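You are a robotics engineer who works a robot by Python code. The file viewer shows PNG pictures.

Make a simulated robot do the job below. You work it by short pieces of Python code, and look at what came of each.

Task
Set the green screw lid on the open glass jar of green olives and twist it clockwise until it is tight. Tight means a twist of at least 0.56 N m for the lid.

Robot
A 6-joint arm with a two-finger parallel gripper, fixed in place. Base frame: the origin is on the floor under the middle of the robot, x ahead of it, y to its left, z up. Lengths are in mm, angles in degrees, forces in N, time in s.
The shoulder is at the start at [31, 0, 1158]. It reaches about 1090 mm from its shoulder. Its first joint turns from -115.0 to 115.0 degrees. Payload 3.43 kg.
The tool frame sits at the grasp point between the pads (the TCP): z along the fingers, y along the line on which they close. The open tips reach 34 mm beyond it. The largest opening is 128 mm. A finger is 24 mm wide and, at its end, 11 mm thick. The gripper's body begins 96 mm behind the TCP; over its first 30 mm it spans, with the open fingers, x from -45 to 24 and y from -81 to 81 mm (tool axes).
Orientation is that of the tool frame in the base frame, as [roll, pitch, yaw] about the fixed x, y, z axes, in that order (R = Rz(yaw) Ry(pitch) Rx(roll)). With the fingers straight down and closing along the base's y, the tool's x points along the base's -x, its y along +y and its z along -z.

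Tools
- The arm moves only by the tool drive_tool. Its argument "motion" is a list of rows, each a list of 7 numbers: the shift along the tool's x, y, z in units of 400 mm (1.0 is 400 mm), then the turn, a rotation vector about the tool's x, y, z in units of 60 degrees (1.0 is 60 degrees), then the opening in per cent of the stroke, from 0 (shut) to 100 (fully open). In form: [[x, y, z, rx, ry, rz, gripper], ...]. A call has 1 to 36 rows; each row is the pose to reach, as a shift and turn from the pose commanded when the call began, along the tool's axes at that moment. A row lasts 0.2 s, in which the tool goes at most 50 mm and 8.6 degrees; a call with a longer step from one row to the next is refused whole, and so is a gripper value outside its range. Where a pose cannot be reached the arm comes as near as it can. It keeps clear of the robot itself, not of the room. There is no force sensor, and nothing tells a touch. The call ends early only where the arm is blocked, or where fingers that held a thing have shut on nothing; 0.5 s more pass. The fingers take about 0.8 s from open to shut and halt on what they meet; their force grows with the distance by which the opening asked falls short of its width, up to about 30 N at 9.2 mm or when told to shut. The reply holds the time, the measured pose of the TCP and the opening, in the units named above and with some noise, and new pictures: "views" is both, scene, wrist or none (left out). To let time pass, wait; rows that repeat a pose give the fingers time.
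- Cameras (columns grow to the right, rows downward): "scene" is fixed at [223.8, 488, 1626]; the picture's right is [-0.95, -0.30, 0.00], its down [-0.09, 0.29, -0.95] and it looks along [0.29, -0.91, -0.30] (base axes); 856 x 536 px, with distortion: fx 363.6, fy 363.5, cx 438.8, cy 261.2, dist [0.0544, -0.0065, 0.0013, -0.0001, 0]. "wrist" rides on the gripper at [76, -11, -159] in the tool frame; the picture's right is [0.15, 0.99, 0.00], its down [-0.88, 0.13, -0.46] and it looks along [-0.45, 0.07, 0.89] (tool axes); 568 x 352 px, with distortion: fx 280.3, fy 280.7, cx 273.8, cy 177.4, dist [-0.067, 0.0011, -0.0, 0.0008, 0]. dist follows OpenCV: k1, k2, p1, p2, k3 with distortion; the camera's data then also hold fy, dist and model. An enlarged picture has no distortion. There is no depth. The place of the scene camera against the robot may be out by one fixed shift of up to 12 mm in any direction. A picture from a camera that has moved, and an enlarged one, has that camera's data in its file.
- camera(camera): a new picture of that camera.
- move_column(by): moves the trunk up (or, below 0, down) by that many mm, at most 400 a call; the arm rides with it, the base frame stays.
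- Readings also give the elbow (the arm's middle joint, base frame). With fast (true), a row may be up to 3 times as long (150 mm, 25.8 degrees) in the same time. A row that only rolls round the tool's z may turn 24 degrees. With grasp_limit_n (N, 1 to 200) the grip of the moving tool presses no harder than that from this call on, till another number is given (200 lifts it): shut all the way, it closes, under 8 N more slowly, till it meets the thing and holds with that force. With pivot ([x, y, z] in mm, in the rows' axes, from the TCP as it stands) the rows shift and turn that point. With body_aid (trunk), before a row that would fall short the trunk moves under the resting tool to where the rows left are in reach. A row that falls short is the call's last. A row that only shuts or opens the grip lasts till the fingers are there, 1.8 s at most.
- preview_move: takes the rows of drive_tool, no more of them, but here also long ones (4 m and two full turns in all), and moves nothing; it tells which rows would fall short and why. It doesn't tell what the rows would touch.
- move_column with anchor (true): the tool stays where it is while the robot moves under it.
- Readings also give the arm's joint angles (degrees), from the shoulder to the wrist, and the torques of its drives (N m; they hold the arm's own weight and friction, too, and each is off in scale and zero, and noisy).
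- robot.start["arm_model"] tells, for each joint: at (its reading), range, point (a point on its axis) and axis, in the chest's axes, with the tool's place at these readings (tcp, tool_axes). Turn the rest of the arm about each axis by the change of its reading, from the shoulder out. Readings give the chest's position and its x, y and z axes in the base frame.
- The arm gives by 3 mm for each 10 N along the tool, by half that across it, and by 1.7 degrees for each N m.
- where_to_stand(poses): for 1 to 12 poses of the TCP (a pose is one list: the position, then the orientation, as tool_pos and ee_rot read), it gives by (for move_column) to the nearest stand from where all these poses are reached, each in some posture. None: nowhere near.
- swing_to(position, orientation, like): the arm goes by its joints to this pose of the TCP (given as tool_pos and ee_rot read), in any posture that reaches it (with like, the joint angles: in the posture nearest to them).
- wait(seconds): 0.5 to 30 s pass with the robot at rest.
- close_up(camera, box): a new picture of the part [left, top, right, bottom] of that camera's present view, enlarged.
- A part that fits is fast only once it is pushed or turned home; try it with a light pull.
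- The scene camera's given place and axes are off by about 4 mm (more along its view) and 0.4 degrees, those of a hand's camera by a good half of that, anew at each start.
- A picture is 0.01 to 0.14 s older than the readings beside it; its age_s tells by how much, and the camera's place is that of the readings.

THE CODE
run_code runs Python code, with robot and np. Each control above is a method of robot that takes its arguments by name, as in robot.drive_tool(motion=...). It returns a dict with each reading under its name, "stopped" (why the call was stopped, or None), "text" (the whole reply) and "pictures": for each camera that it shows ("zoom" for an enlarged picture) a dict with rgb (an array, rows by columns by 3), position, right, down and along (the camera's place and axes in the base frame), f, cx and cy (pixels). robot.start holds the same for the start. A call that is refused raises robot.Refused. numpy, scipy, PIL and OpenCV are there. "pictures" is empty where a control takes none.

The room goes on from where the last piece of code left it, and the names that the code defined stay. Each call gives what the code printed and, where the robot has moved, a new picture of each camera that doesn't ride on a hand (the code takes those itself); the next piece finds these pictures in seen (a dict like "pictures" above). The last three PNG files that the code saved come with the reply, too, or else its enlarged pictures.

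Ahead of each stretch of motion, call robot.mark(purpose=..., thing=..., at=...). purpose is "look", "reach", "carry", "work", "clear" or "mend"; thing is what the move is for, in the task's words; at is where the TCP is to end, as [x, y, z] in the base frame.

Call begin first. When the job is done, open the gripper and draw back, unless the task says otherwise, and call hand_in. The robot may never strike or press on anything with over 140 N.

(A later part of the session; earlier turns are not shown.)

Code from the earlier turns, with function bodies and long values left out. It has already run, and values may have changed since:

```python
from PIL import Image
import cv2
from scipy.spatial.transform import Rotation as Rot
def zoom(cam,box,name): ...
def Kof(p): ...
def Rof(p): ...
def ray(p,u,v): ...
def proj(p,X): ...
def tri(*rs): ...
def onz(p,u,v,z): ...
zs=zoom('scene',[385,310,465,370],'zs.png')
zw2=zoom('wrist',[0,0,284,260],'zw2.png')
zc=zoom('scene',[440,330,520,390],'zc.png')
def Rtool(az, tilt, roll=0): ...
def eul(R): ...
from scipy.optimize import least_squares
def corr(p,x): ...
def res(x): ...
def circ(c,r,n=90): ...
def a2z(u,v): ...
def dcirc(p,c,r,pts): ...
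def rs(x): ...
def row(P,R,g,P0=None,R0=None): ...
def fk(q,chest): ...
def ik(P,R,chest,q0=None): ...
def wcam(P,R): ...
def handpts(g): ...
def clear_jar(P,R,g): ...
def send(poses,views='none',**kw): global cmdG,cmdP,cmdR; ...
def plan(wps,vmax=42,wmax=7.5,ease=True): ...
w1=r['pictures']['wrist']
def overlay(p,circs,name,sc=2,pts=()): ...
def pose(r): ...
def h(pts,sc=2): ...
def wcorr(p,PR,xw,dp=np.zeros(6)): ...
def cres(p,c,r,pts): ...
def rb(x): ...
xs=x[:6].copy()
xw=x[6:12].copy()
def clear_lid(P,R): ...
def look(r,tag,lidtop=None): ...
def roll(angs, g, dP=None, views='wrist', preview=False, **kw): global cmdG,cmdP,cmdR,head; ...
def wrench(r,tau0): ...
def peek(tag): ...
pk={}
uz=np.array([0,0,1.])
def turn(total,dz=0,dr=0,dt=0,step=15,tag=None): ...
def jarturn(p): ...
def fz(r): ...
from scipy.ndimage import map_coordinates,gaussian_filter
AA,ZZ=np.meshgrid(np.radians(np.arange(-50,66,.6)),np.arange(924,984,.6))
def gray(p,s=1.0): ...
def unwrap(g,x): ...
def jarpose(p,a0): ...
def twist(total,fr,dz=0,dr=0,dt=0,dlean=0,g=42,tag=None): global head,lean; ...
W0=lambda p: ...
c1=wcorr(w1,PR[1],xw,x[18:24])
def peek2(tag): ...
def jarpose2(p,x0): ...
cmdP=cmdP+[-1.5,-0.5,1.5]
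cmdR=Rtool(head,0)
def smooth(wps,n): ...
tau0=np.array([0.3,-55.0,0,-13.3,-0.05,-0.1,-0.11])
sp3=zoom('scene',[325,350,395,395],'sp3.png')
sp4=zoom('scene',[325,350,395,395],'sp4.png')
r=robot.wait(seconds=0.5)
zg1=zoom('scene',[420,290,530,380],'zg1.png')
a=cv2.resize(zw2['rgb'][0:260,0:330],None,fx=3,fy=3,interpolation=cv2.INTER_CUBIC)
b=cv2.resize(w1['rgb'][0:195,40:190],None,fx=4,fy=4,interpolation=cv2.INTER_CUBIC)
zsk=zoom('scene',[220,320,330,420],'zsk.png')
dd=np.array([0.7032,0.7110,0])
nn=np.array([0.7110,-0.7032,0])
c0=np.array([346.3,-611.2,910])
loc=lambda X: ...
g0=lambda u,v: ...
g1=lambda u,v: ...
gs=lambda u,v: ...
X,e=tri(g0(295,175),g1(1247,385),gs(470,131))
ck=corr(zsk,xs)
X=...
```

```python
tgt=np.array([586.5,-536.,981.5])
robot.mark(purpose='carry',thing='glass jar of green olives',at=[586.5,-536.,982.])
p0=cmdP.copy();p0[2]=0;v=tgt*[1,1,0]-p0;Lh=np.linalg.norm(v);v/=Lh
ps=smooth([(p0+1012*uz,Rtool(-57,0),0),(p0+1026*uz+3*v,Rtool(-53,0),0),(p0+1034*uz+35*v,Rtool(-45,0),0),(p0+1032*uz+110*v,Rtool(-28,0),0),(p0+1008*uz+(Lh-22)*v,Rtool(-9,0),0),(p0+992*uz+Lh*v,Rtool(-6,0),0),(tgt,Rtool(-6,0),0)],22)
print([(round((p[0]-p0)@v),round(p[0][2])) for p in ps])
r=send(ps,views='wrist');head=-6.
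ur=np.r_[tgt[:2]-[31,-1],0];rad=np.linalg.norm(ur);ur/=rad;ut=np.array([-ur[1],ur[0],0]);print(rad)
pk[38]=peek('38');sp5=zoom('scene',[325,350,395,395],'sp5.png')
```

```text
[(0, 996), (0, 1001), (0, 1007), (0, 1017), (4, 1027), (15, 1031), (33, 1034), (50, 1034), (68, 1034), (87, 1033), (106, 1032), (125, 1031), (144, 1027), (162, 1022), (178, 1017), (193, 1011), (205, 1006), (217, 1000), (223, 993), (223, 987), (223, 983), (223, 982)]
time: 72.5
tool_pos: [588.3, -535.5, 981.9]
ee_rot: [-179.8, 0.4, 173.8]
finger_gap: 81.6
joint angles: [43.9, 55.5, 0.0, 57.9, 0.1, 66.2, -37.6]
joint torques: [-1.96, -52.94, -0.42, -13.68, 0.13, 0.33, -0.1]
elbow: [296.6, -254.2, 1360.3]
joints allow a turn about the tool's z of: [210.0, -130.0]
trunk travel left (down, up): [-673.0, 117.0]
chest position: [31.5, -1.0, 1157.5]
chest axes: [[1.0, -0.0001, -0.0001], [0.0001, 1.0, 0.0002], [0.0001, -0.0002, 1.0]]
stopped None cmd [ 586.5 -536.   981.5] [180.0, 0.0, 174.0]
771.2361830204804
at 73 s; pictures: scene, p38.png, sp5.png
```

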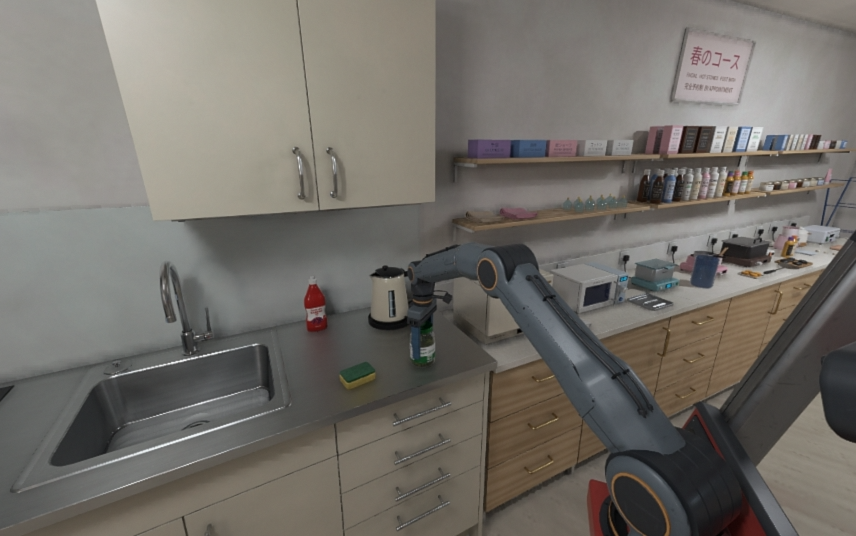

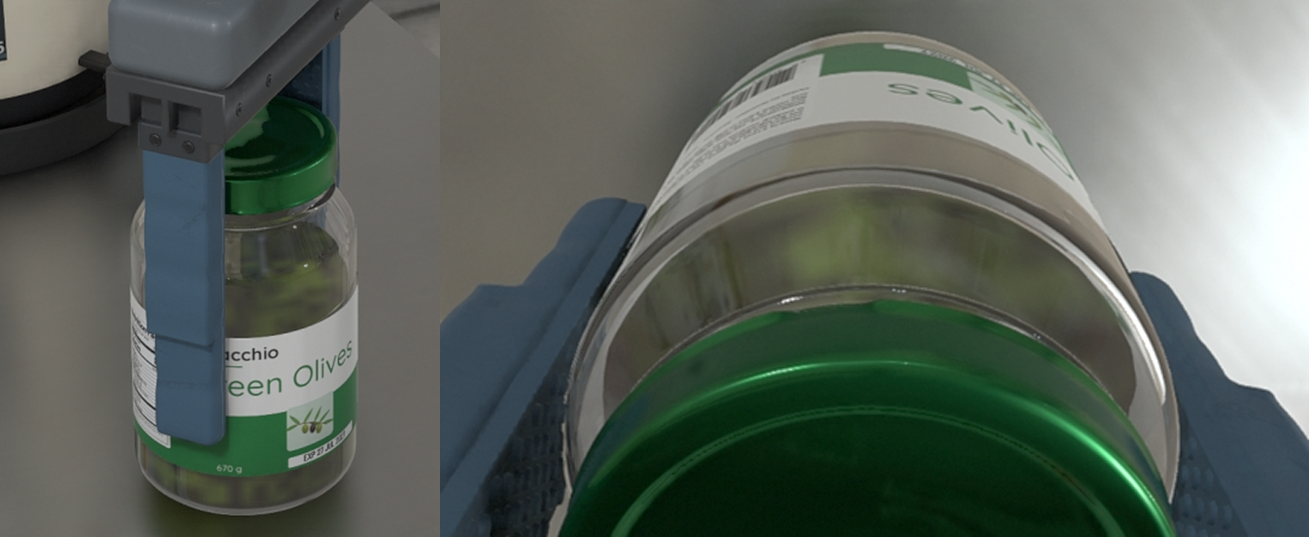

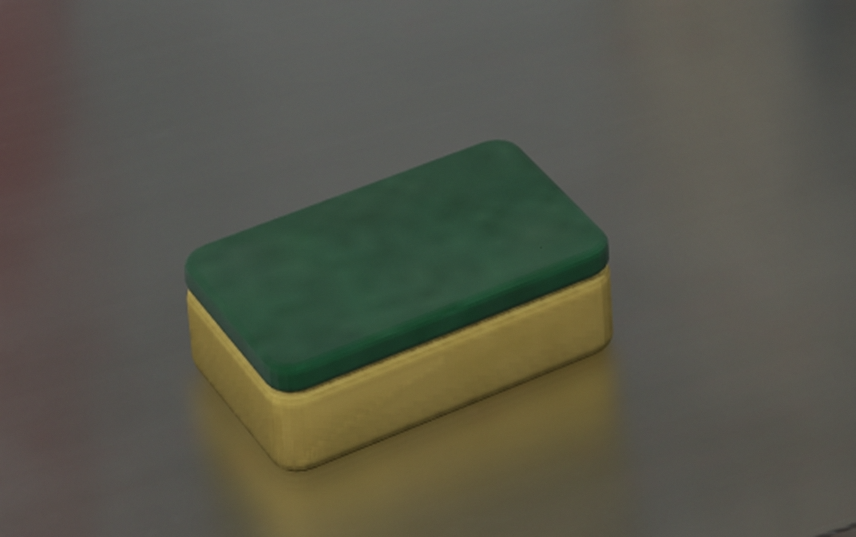

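```python
robot.mark(purpose='reach',thing='green screw lid',at=[587.,-536.,1080.])
b=cmdP.copy()
ps=[(b,cmdR,76)]+[(b+z*uz,Rtool(hh,0),76) for z,hh in[(8,-7),(30,-10),(58,-15),(84,-21),(100,-25),(106,-26)]]+[(b+106*uz,Rtool(-26,0),42)]
r=send(ps,views='wrist');head=-26.;tau0=np.array(r['joint torques']);tau0[6]=-0.11
pk[39]=peek('39')
ref39=pk[39][1]
def jarpose3(p,x0,ref=zs,xr=(0,0,0),A=(-50,66)):
    global AA,ZZ
    AA,ZZ=np.meshgrid(np.radians(np.arange(A[0],A[1],.6)),np.arange(924,984,.6))
    x=np.array(x0,float)
    for s_ in (6,3,1):
        rf=unwrap(gray(ref,s_),xr);g=gray(p,s_)
        s=least_squares(lambda x:unwrap(g,x-200)-rf,x+200,diff_step=2.5e-4);x=s.x-200
    return x.round(2),round(float(np.std(s.fun)),2)
print(jarpose3(ref39,[-34,-20,21],A=(-60,28)))
def rimpic(name):
    p=zoom('wrist',[235,88,335,150],name);Image.fromarray(cv2.resize(np.clip(255*(p['rgb']/255.)**0.7,0,255).astype(np.uint8),None,fx=2,fy=2,interpolation=cv2.INTER_CUBIC)).save(name);return p
```

```text
time: 75.9
tool_pos: [587.2, -535.6, 1085.9]
ee_rot: [179.9, 0.0, 153.6]
finger_gap: 53.5
joint angles: [43.9, 51.1, 0.0, 51.6, 0.1, 77.2, -17.5]
joint torques: [0.15, -50.72, -0.38, -13.44, -0.13, 0.0, -0.14]
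elbow: [284.7, -242.4, 1389.0]
joints allow a turn about the tool's z of: [190.0, -150.0]
trunk travel left (down, up): [-673.0, 117.0]
chest position: [31.5, -0.9, 1157.5]
chest axes: [[1.0, 0.0, 0.0], [0.0, 1.0, 0.0001], [0.0, -0.0001, 1.0]]
stopped None cmd [ 586.5 -536.  1087.5] [-180.0, 0.0, 154.0]
(array([-33.76, -18.88,  20.31]), 0.17)
at 76 s; pictures: scene, p39.png
```

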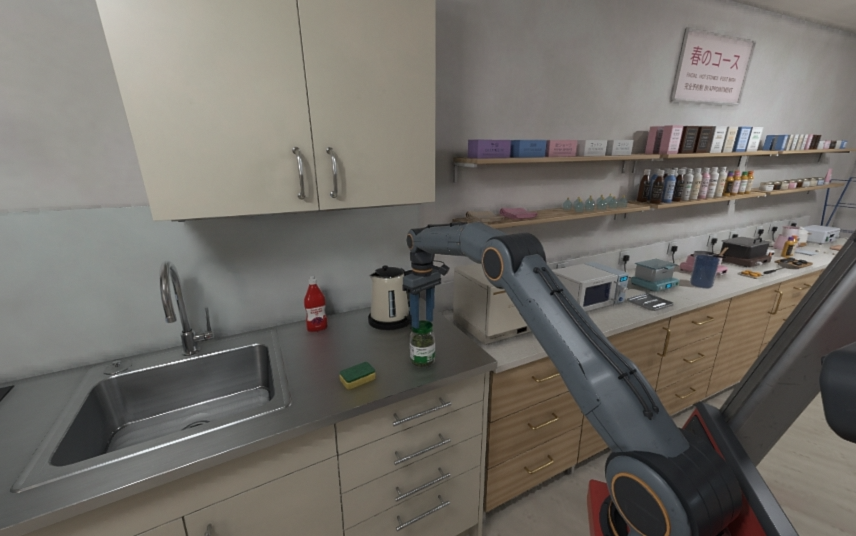

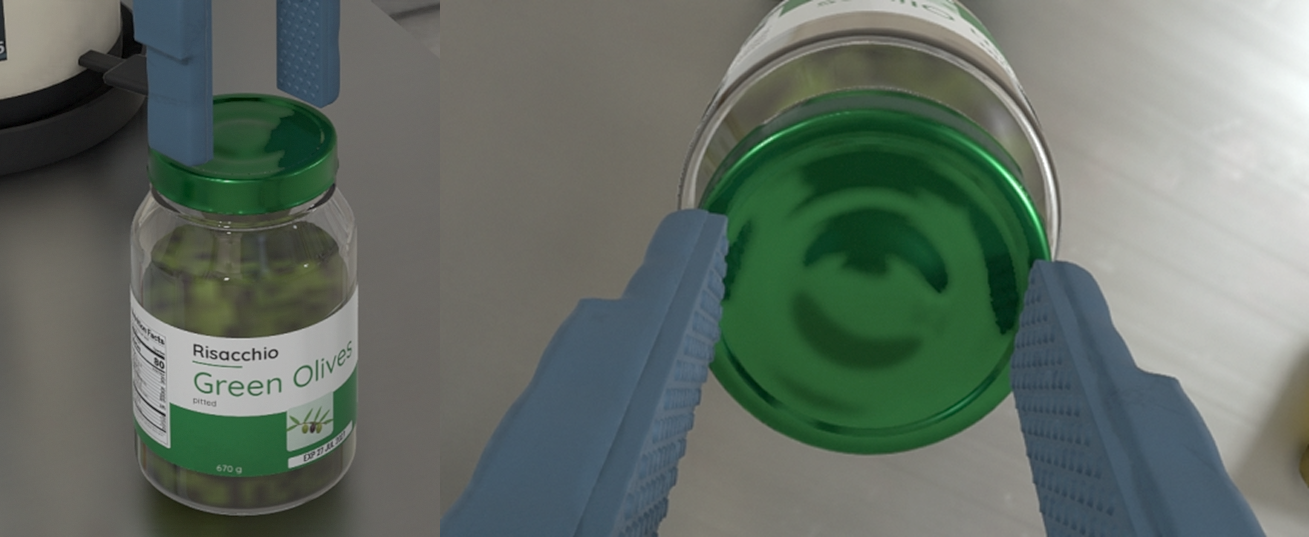

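```python
robot.mark(purpose='work',thing='green screw lid',at=[587.,-536.,1080.])
def fz(r):
    t=np.array(r['joint torques'])-tau0;print('  Fz by J2 %.0f, by J4 %.0f; sag %.1f; yaw lag %.2f; J7 %.2f'%(t[1]/rad*1000,(t[3]-t[5])/.42,r['tool_pos'][2]-cmdP[2],(r['ee_rot'][2]-head)%360-180+.3,t[6]))
tip=cmdP+cmdR.apply([0,0,33.7])-1.1*np.array([.44,.9,0]);ps=[]
for dz in (3,6,10,16,23,30,35,38):
    k=max(0,dz-6.5)/31.5;R=Rot.from_rotvec(np.radians(.8*k)*ut)*Rtool(head,0)
    ps.append((tip-dz*uz-.8*k*ur-R.apply([0,0,33.7]),R,42))
lean=.8
r=send(ps,views='wrist');wrench(r,tau0);fz(r);r40=r
pk[40]=peek('40');j40=jarpose3(pk[40][1],[-34,-19,20],A=(-60,28));print(j40)
rim40=rimpic('rim40.png')
```

```text
time: 77.8
tool_pos: [588.2, -534.7, 1080.1]
ee_rot: [179.8, -0.2, 153.6]
finger_gap: 53.5
joint angles: [43.9, 52.7, 0.0, 49.9, 0.1, 77.9, -17.6]
joint torques: [1.77, 12.89, 0.16, 12.28, -0.61, -3.31, -0.11]
elbow: [291.3, -247.8, 1379.4]
joints allow a turn about the tool's z of: [190.0, -150.0]
trunk travel left (down, up): [-673.0, 117.0]
chest position: [29.4, 2.0, 1158.4]
chest axes: [[1.0, 0.0001, 0.0017], [-0.0001, 1.0, -0.0017], [-0.0017, 0.0017, 1.0]]
stopped None cmd [ 585.8 -536.8 1049.5] [179.75, -0.76, 154.0]
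 force on lid [  8.3 -10.7 -74.6] moment [ 0.46  0.34 -0.  ] dtau [ 1.62 63.61 25.72 -0.48 -3.31  0.  ]
  Fz by J2 82, by J4 69; sag 30.6; yaw lag -0.10; J7 0.00
(array([-33.75, -18.83,  20.21]), 0.17)
at 78 s; pictures: scene, p40.png, rim40.png
```

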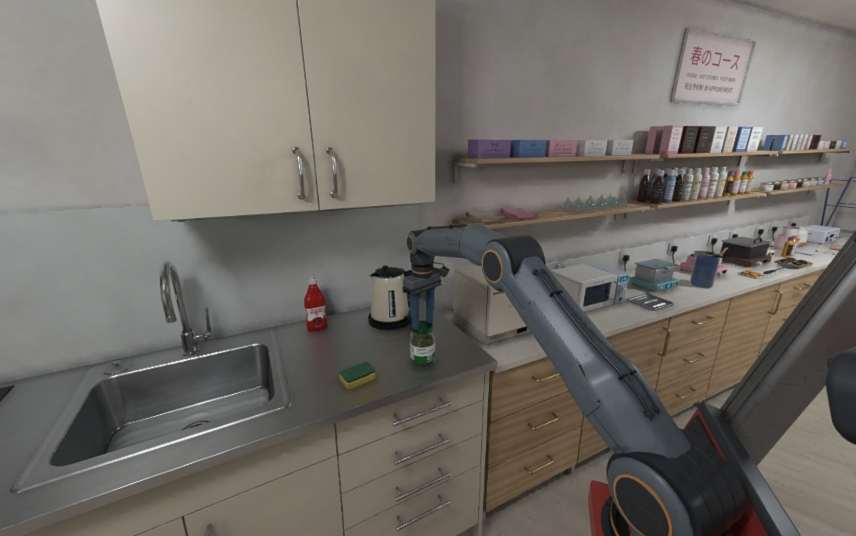

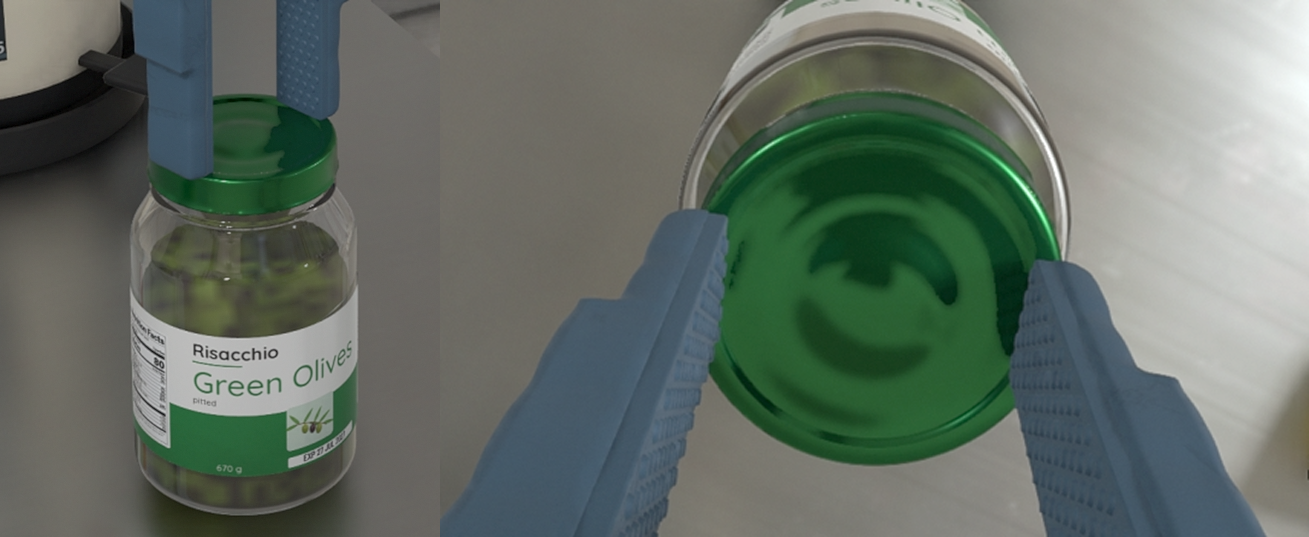

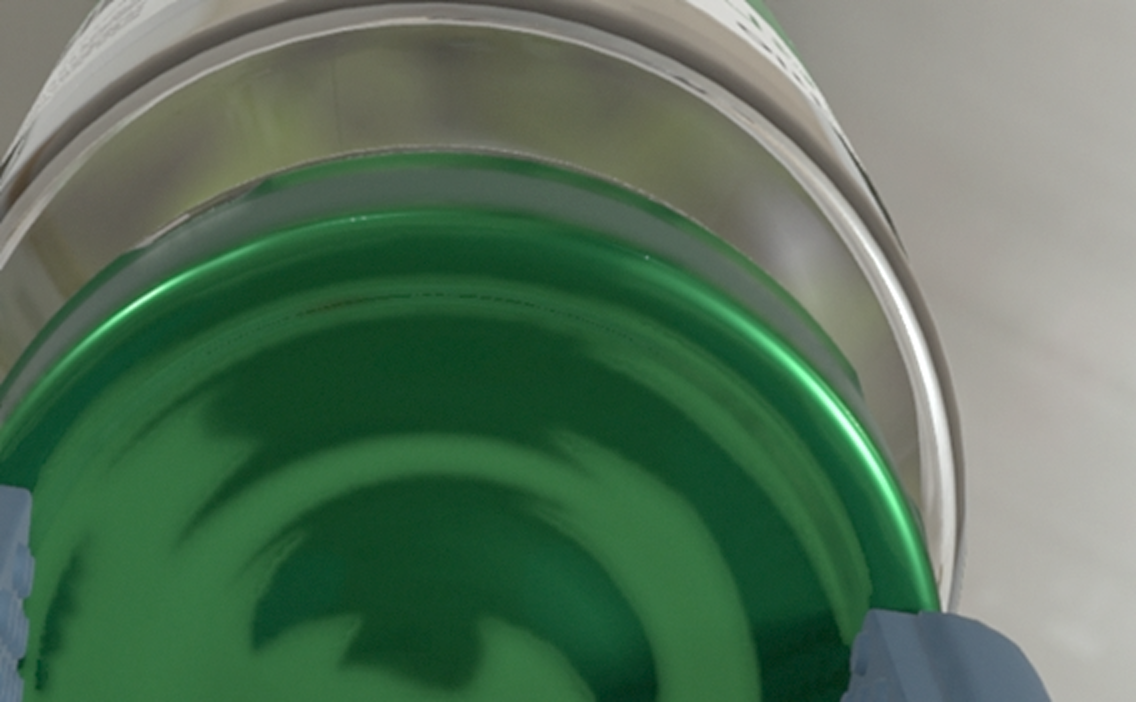

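```python
def twist(total,fr,dz=0,dr=0,dt=0,dlean=0,g=42,ks=None,**kw):
    global head,lean
    tip=cmdP+cmdR.apply([0,0,33.7]);ps=[]
    for i,f in enumerate(fr):
        k=min(1,(i+1)/2) if ks is None else ks[i]
        R=Rot.from_rotvec(np.radians(lean+dlean*k)*ut)*Rtool(head-total*f,0)
        ps.append((tip+k*(-dz*uz+dr*ur+dt*ut)-R.apply([0,0,33.7]),R,g))
    r=send(ps,views='wrist',**kw);head-=total;lean+=dlean;wrench(r,tau0);fz(r)
    return r
r=twist(0,[0,0],dz=3,dr=-2.9,dt=0.6);r41=r
pk[41]=peek('41');j41=jarpose3(pk[41][1],[-34,-19,20],A=(-60,28));print(j41)
```

```text
time: 78.3
tool_pos: [587.8, -534.3, 1080.0]
ee_rot: [179.9, 0.1, 153.5]
finger_gap: 53.5
joint angles: [43.9, 52.0, 0.0, 51.0, 0.1, 76.8, -17.6]
joint torques: [0.01, 20.5, -0.17, 17.31, -0.21, -0.68, -0.14]
elbow: [287.8, -250.4, 1384.7]
joints allow a turn about the tool's z of: [190.0, -150.0]
trunk travel left (down, up): [-673.0, 117.0]
chest position: [29.5, 2.0, 1158.3]
chest axes: [[1.0, -0.0001, 0.0017], [0.0001, 1.0, -0.0016], [-0.0017, 0.0016, 1.0]]
stopped None cmd [ 584.1 -534.3 1046.5] [179.75, -0.76, 154.0]
 force on lid [  4.1  -3.8 -80.6] moment [0.49 0.58 0.03] dtau [-1.400e-01  7.122e+01  3.075e+01 -8.000e-02 -6.800e-01 -3.000e-02]
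  Fz by J2 92, by J4 75; sag 33.5; yaw lag -0.20; J7 -0.03
(array([-33.76, -18.87,  20.29]), 0.17)
at 78 s; pictures: scene, p41.png
```

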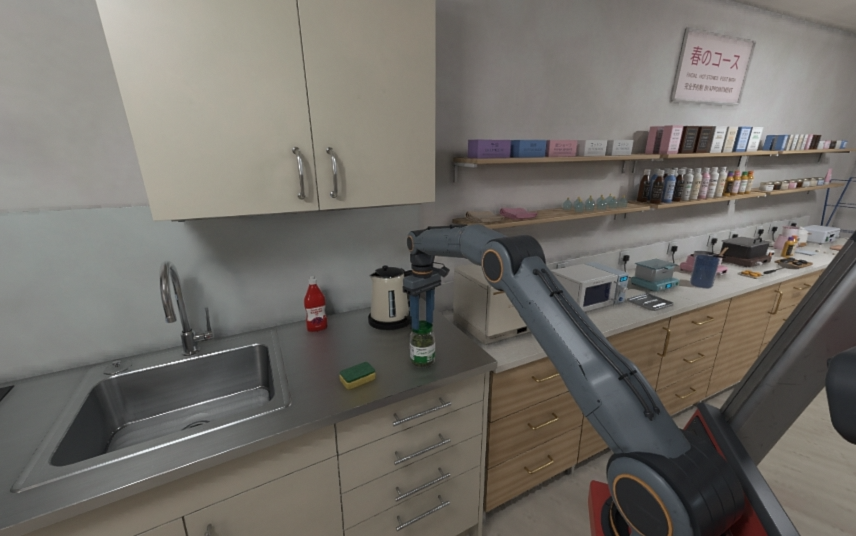

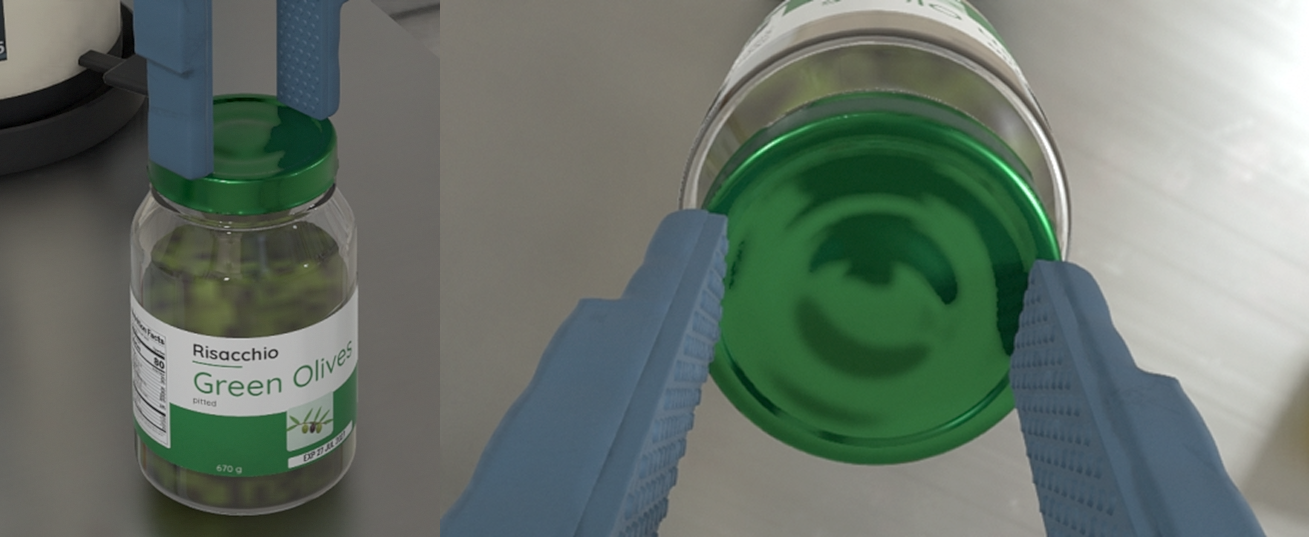

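```python
r=twist(23.5,[1]);r42=r
pk[42]=peek('42');j42=jarpose3(pk[42][1],[-16,-19,20],A=(-60,28));print(j42)
rim42=rimpic('rim42.png')
print('hand',r42['joint angles'][6]-r41['joint angles'][6],'jar',j42[0][0]-j41[0][0])
```

```text
time: 79.0
tool_pos: [590.1, -537.4, 1080.6]
ee_rot: [180.0, 0.2, 151.9]
finger_gap: 53.5
joint angles: [43.9, 52.0, 0.0, 50.7, 0.1, 77.1, -15.9]
joint torques: [0.52, -44.56, -0.09, -9.56, -0.07, -0.14, -0.17]
elbow: [287.8, -250.4, 1384.7]
joints allow a turn about the tool's z of: [180.0, -150.0]
trunk travel left (down, up): [-673.0, 117.0]
chest position: [30.6, -0.5, 1157.5]
chest axes: [[1.0, 0.0, 0.0001], [0.0, 1.0, 0.0], [-0.0001, 0.0, 1.0]]
stopped in row 1: the arm was blocked; the commanded pose is now the measured one
stopped stopped in row 1: the arm was blocked; the commanded pose is now the measured one cmd [ 584.1 -534.3 1046.5] [-179.92, -0.8, 130.5]
 force on lid [-0.  -0.4 -9.2] moment [ 0.07 -0.17  0.06] dtau [ 0.37  6.16  3.88  0.06 -0.14 -0.06]
  Fz by J2 8, by J4 10; sag 34.1; yaw lag 21.70; J7 -0.06
(array([-33.47, -18.84,  20.27]), 0.18)
hand 1.700000000000001 jar 0.28999999999999915
at 79 s; pictures: scene, p42.png, rim42.png
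```

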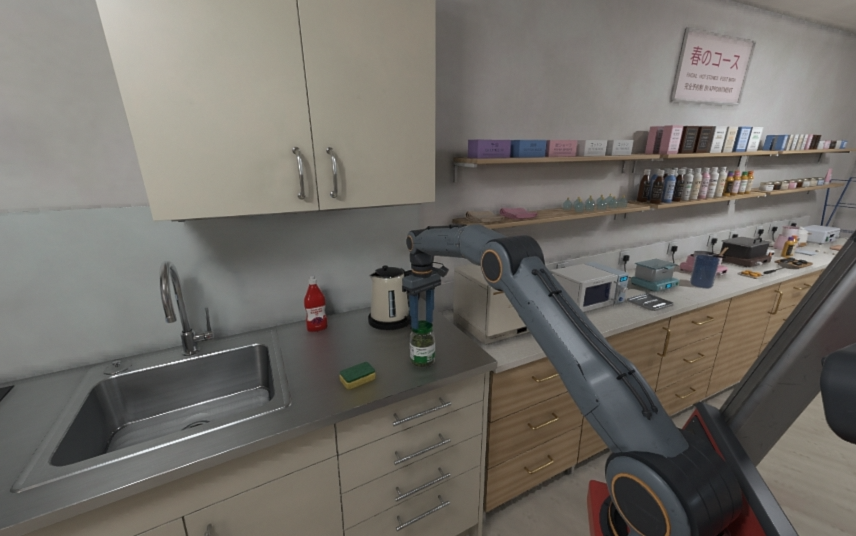

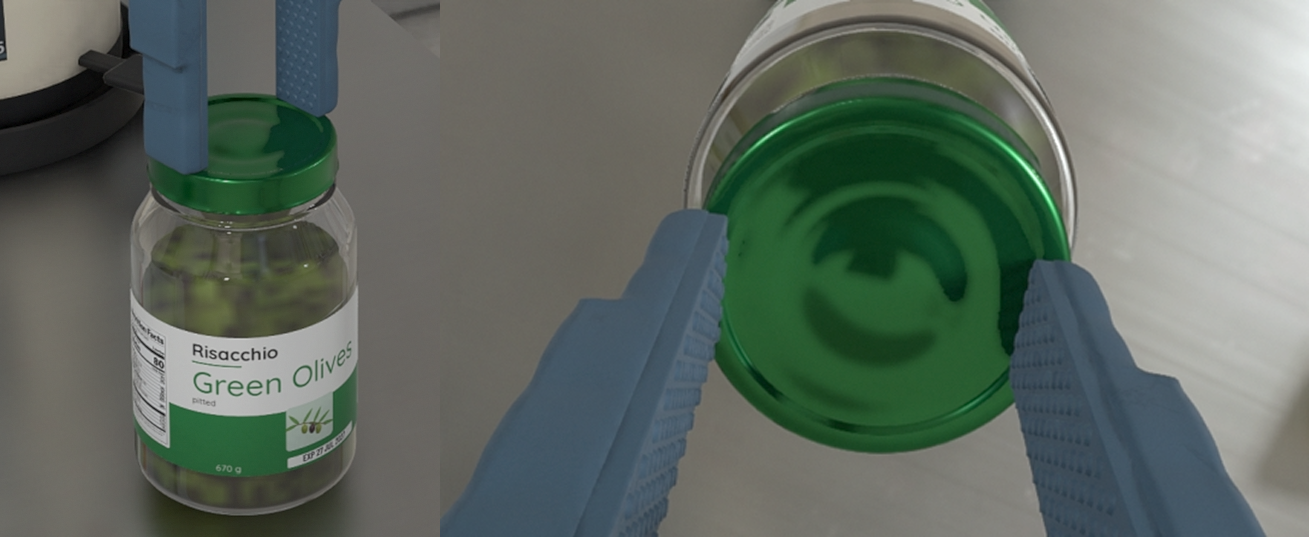

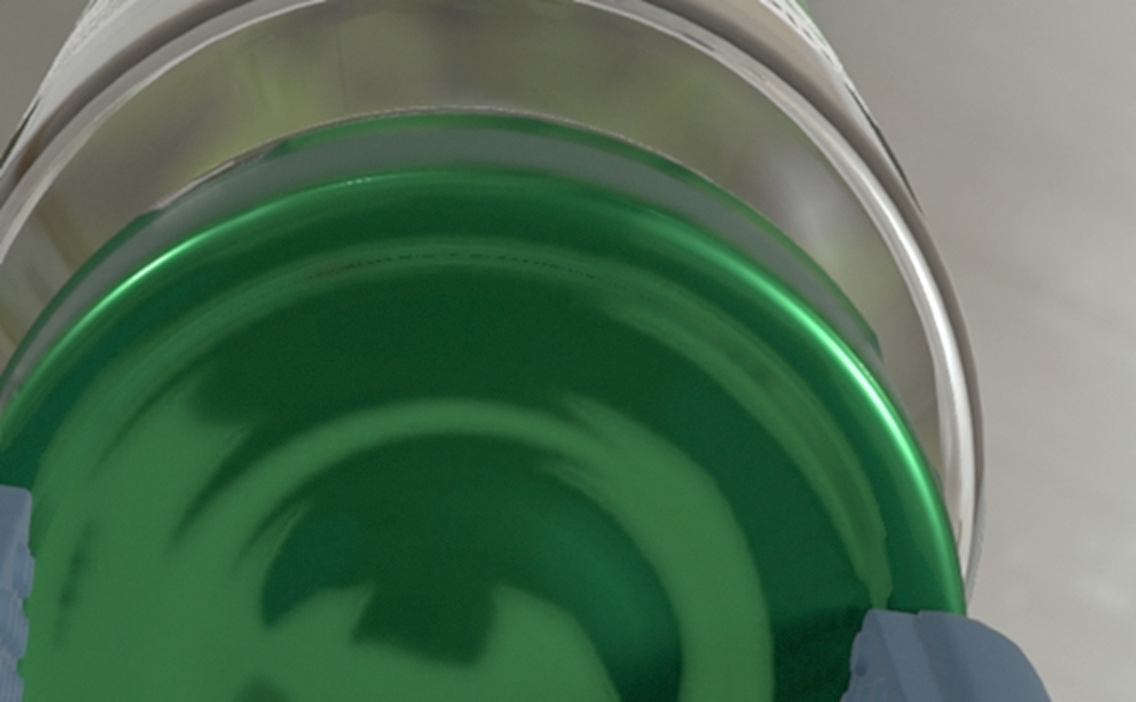

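```python
cmdP=np.array(r42['tool_pos']);head=r42['ee_rot'][2]-180+.3;lean=0.;cmdR=Rtool(head,0)
sh=cmdR.apply([2.7,1.4,0])
robot.mark(purpose='mend',thing='green screw lid',at=[587.5,-535.,1080.])
r=roll([0,0],42,[4*uz+.3*sh,5.5*uz+sh]);wrench(r,tau0);fz(r);r43=r
pk[43]=peek('43')
```

```text
t 79.9 pos [588.9, -533.2, 1083.0] rot [179.9, 0.1, 151.9] gap 53.5 
 q [43.8, 51.3, 0.0, 51.5, 0.1, 77.0, -15.8] 
 tau [0.28, -51.4, -0.32, -13.05, -0.09, -0.07, -0.08] stopped None cmd [ 588.4 -534.9 1086.1] -27.8 [-180.0, 0.0, 152.2]
 force on lid [-0.1  0.  -0.5] moment [-0.03 -0.1  -0.03] dtau [ 0.13 -0.68  0.39  0.04 -0.07  0.03]
  Fz by J2 -1, by J4 1; sag -3.1; yaw lag -0.00; J7 0.03
at 80 s; pictures: scene, p43.png
```

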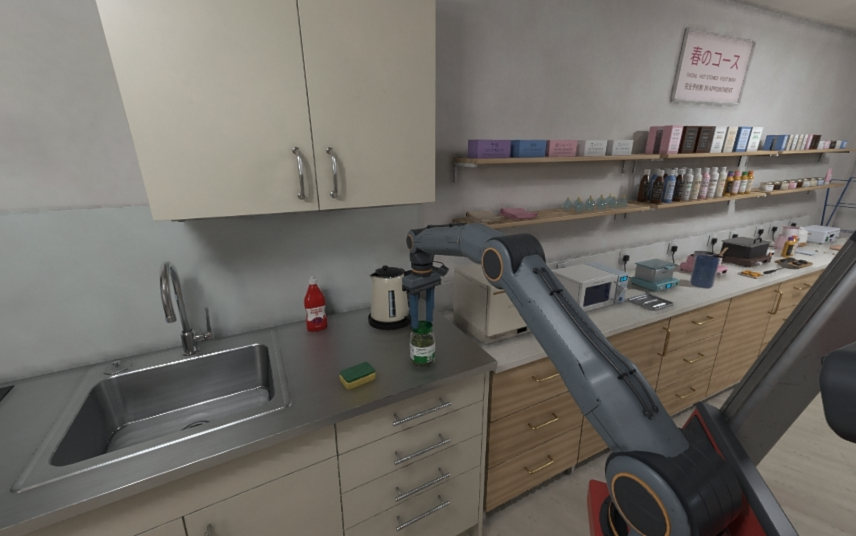

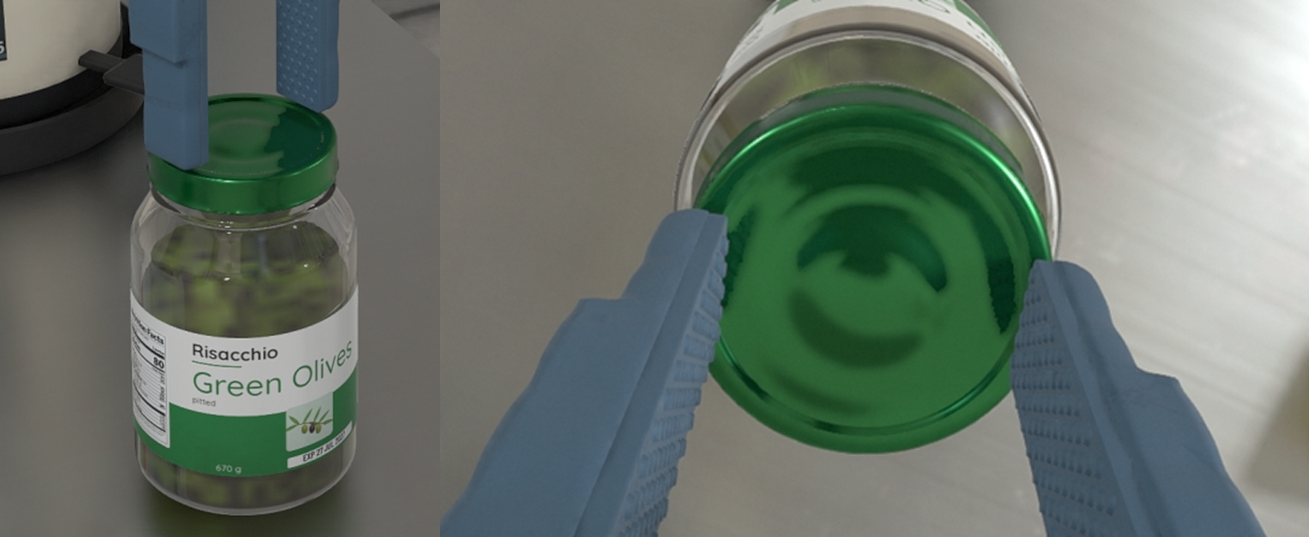

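```python
cmdP[2]=1085.3
robot.mark(purpose='work',thing='green screw lid',at=[587.5,-535.,1080.])
tip=cmdP+cmdR.apply([0.8,-0.9,33.7]);ps=[]
for dz in (2,5,10,17,24,30,33.3):
    k=max(0,dz-4)/29.3;R=Rot.from_rotvec(np.radians(.8*k)*ut)*Rtool(head,0)
    ps.append((tip-dz*uz-3.6*k*ur+0.4*k*ut-R.apply([0,0,33.7]),R,42))
lean=.8
r=send(ps,views='wrist');wrench(r,tau0);fz(r);r44=r
pk[44]=peek('44');j44=jarpose3(pk[44][1],[-34,-19,20],A=(-60,28));print(j44)
rim44=rimpic('rim44.png')
```

```text
time: 81.4
tool_pos: [586.1, -533.8, 1081.1]
ee_rot: [-179.9, 0.7, 152.0]
finger_gap: 53.5
joint angles: [44.0, 50.9, 0.0, 53.1, 0.2, 75.3, -16.0]
joint torques: [-0.5, 9.43, -0.27, 14.62, -0.2, 2.17, -0.05]
elbow: [282.6, -244.1, 1393.0]
joints allow a turn about the tool's z of: [180.0, -150.0]
trunk travel left (down, up): [-673.0, 117.0]
chest position: [28.7, 1.1, 1158.4]
chest axes: [[1.0, 0.0, 0.0012], [0.0, 1.0, -0.001], [-0.0012, 0.001, 1.0]]
stopped None cmd [ 585.3 -532.9 1052. ] [179.78, -0.77, 152.2]
 force on lid [ -2.5   3.4 -65.9] moment [ 0.38  0.67 -0.06] dtau [-6.500e-01  6.015e+01  2.806e+01 -7.000e-02  2.170e+00  6.000e-02]
  Fz by J2 78, by J4 62; sag 29.1; yaw lag 0.10; J7 0.06
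(array([-33.48, -18.88,  20.33]), 0.18)
at 81 s; pictures: scene, p44.png, rim44.png
```

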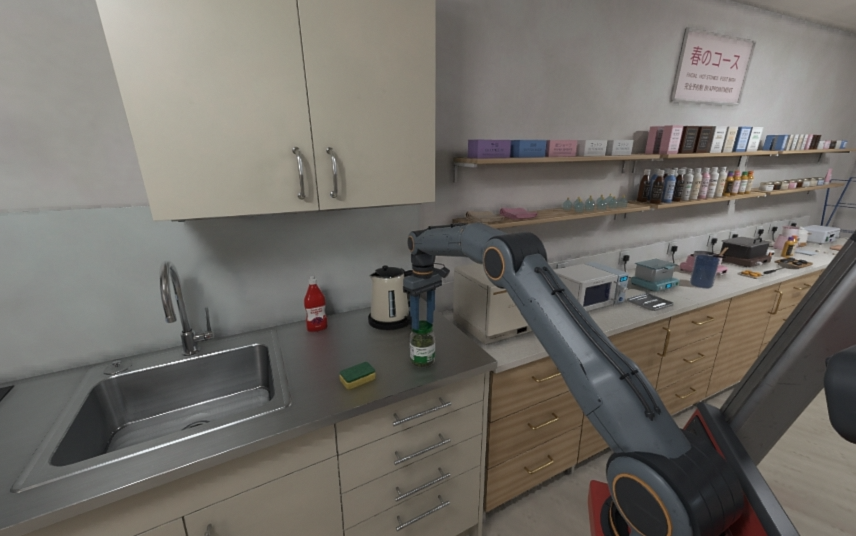

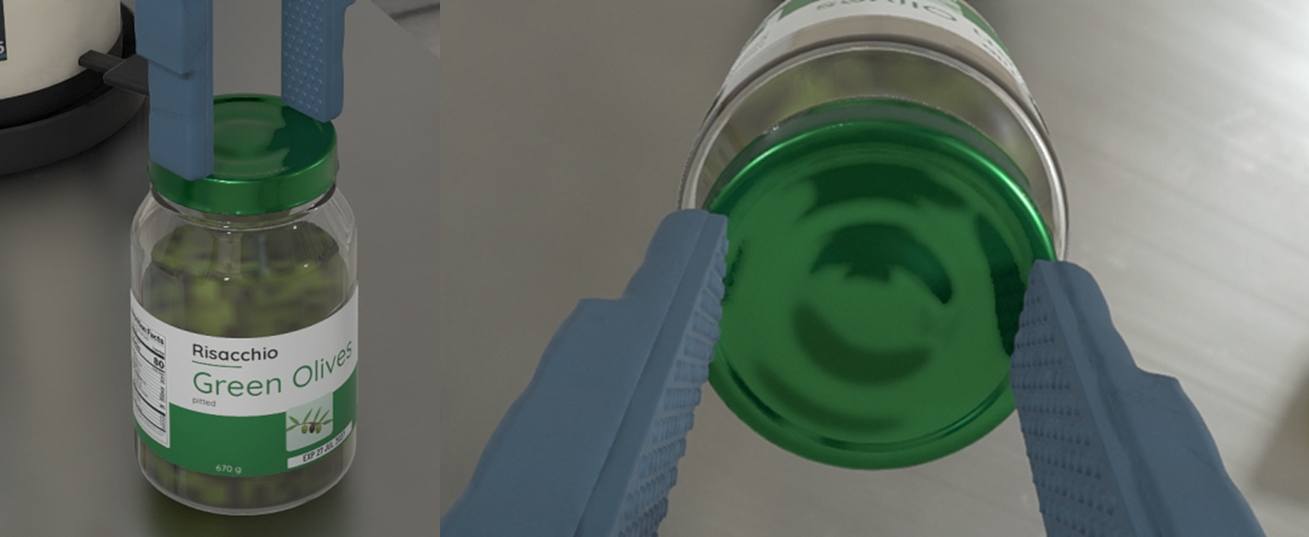

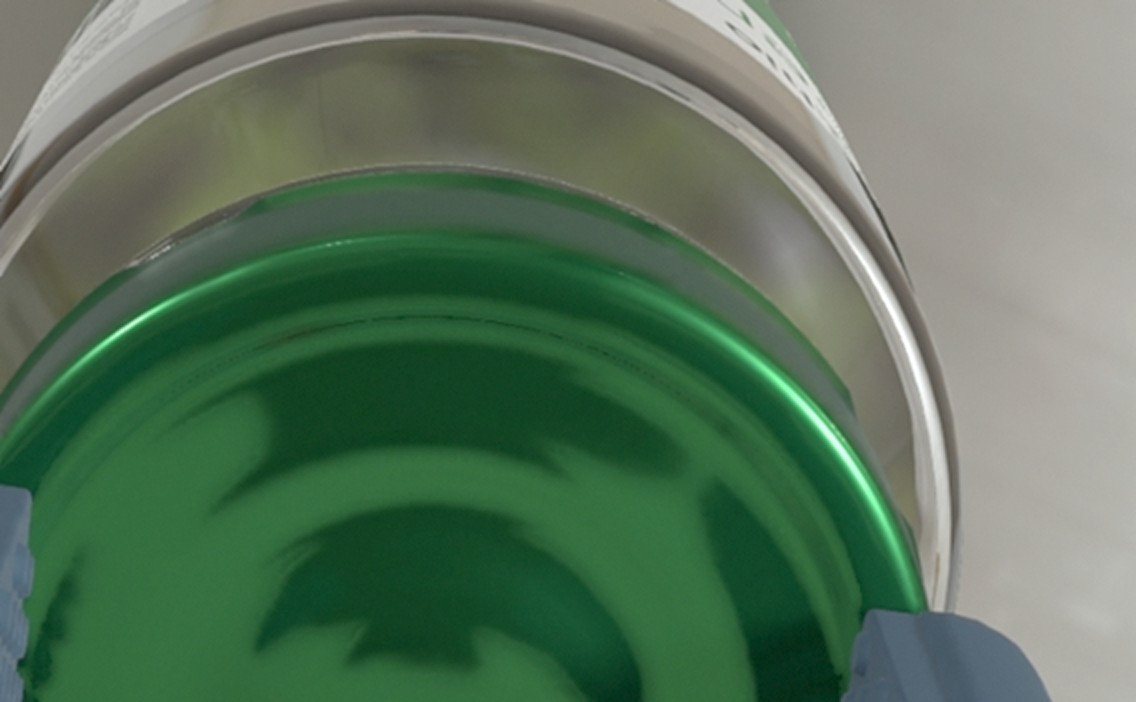

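```python
r=twist(23.5,[0,1],dz=1.0,dr=1.3,ks=[1,1]);r45=r
pk[45]=peek('45');j45=jarpose3(pk[45][1],[-33.5+.75*(r45['joint angles'][6]-r44['joint angles'][6]),-19,20],A=(-60,28));print(j45)
rim45=rimpic('rim45.png')
print('hand',r45['joint angles'][6]-r44['joint angles'][6],'jar',j45[0][0]-j44[0][0])
```

```text
time: 82.2
tool_pos: [585.8, -533.4, 1081.1]
ee_rot: [180.0, 0.2, 129.5]
finger_gap: 53.5
joint angles: [43.9, 51.4, 0.0, 52.1, 0.0, 76.3, 6.8]
joint torques: [0.65, 11.73, -0.43, 13.26, 0.42, -0.45, 0.24]
elbow: [286.2, -243.2, 1392.0]
joints allow a turn about the tool's z of: [160.0, -180.0]
trunk travel left (down, up): [-673.0, 117.0]
chest position: [28.4, 1.3, 1158.2]
chest axes: [[1.0, 0.0, 0.0015], [0.0, 1.0, -0.0013], [-0.0015, 0.0013, 1.0]]
stopped None cmd [ 586.2 -533.8 1051. ] [-179.9, -0.79, 128.7]
 force on lid [  3.5  -3.  -70.1] moment [ 0.78  0.25 -0.35] dtau [ 0.5  62.45 26.7   0.55 -0.45  0.35]
  Fz by J2 81, by J4 65; sag 30.1; yaw lag 1.10; J7 0.35
(array([-12.05, -20.1 ,  20.49]), 0.09)
hand 22.8 jar 21.429999999999996
at 82 s; pictures: scene, p45.png, rim45.png
```

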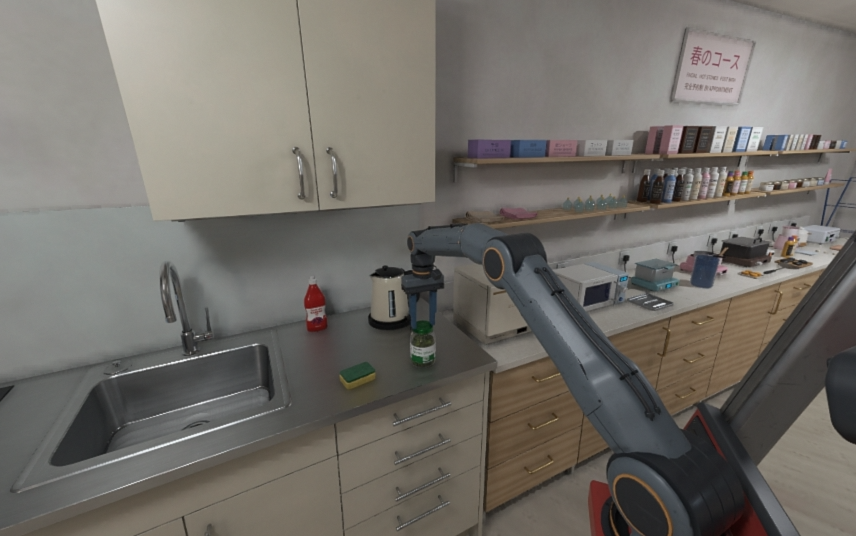

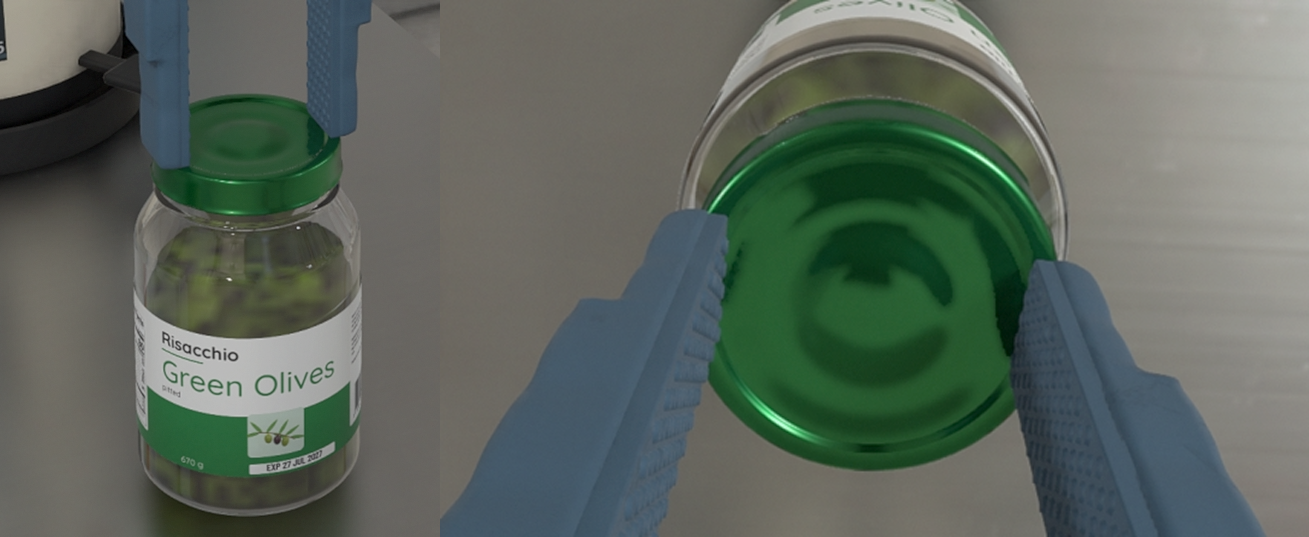

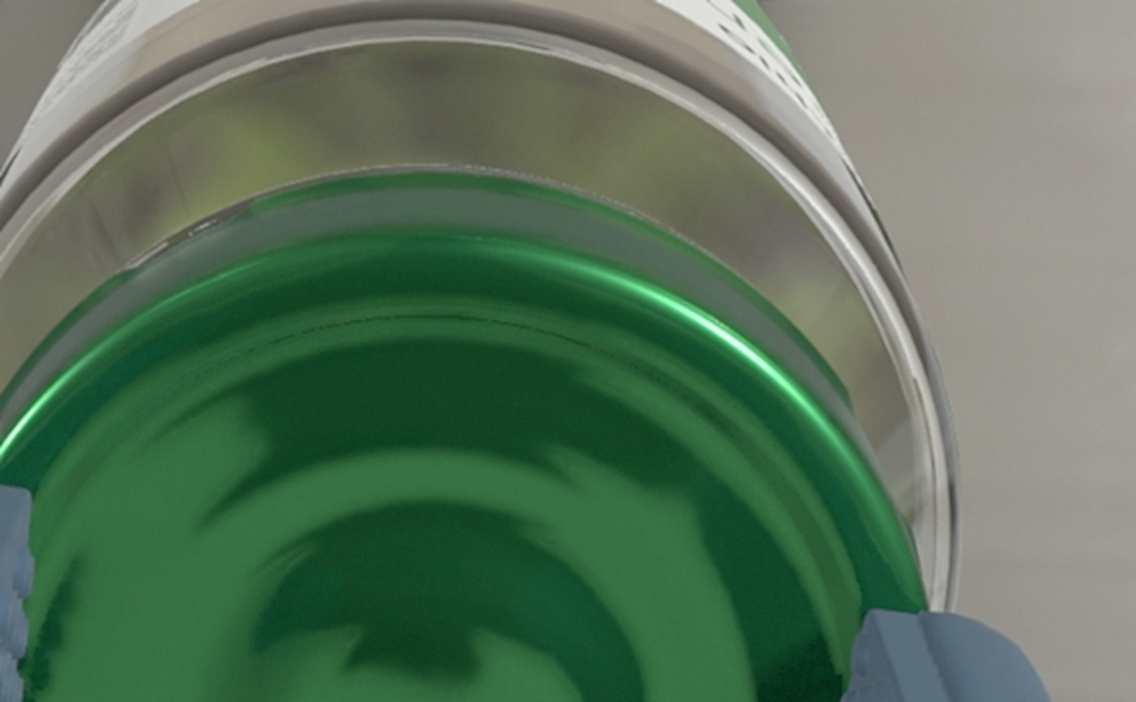

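```python
def labpic(): return zoom('wrist',[232,68,342,136],'tmp.png')
def labshift(pa,pb,PR_):
    P,R=PR_;c=wcorr(pa,PR_,xw)
    A,Z=np.meshgrid(np.radians(np.arange(-50,50,.4)),np.arange(100,150,.7))
    def un(g,x):
        a=A+np.radians(x[0]);X=np.c_[(41*np.cos(a)-1+x[1]).ravel(),(41*np.sin(a)+x[2]).ravel(),Z.ravel()]
        uv=proj(c,P+R.apply(X));v=map_coordinates(g,[uv[:,1],uv[:,0]],order=1,mode='nearest');return (v-v.mean())/v.std()
    hp=lambda p,s:np.log(gray(p,s)+5)-gaussian_filter(np.log(gray(p,s)+5),10)
    x=np.zeros(3)
    for s_ in (4,2,1):
        rf=un(hp(pa,s_),[0,0,0]);g=hp(pb,s_)
        s=least_squares(lambda x:un(g,x-100)-rf,x+100,diff_step=5e-4);x=s.x-100
    return x.round(2),round(float(np.std(s.fun)),2)
lab45=labpic()
try:
    rr=robot.drive_tool(motion=[[0,0,0,0,0,60/60,42]],views='wrist',fast=True);ang=60
except robot.Refused as e:
    print('refused',e);rr=robot.drive_tool(motion=[[0,0,0,0,0,25.7/60,42]],views='wrist',fast=True);ang=25.7
r=r46=rr;print(r['text'])
if r['stopped'] is None: head-=ang;cmdR=cmdR*Rot.from_euler('z',ang,degrees=True)
wrench(r,tau0);fz(r)
lab46=labpic();print(labshift(lab45,lab46,pose(r45)))
pk[46]=peek('46');rim46=rimpic('rim46.png')
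Image.fromarray(cv2.resize(np.vstack([lab45['rgb'][:260],lab46['rgb'][:260]]),None,fx=2,fy=2)).save('lab.png')
```

```text
refused row 1 steps farther than a row can; nothing moved
time: 82.9
tool_pos: [588.6, -534.2, 1080.2]
ee_rot: [179.9, 0.2, 103.4]
finger_gap: 53.5
joint angles: [43.8, 51.6, 0.0, 51.7, -0.1, 76.5, 32.7]
joint torques: [0.43, 11.77, -0.35, 14.64, 0.23, 0.37, 0.28]
elbow: [288.9, -247.3, 1386.2]
joints allow a turn about the tool's z of: [130.0, -200.0]
trunk travel left (down, up): [-673.0, 117.0]
chest position: [28.5, 1.3, 1158.2]
chest axes: [[1.0, 0.0001, 0.0014], [-0.0001, 1.0, -0.0013], [-0.0014, 0.0013, 1.0]]
 force on lid [  1.3  -0.7 -70.5] moment [ 0.57  0.37 -0.39] dtau [ 0.28 62.49 28.08  0.36  0.37  0.39]
  Fz by J2 81, by J4 66; sag 29.2; yaw lag 0.70; J7 0.39
(array([-0.37, -0.12, -0.05]), 0.15)
at 83 s; pictures: scene, p46.png, rim46.png, lab.png
```

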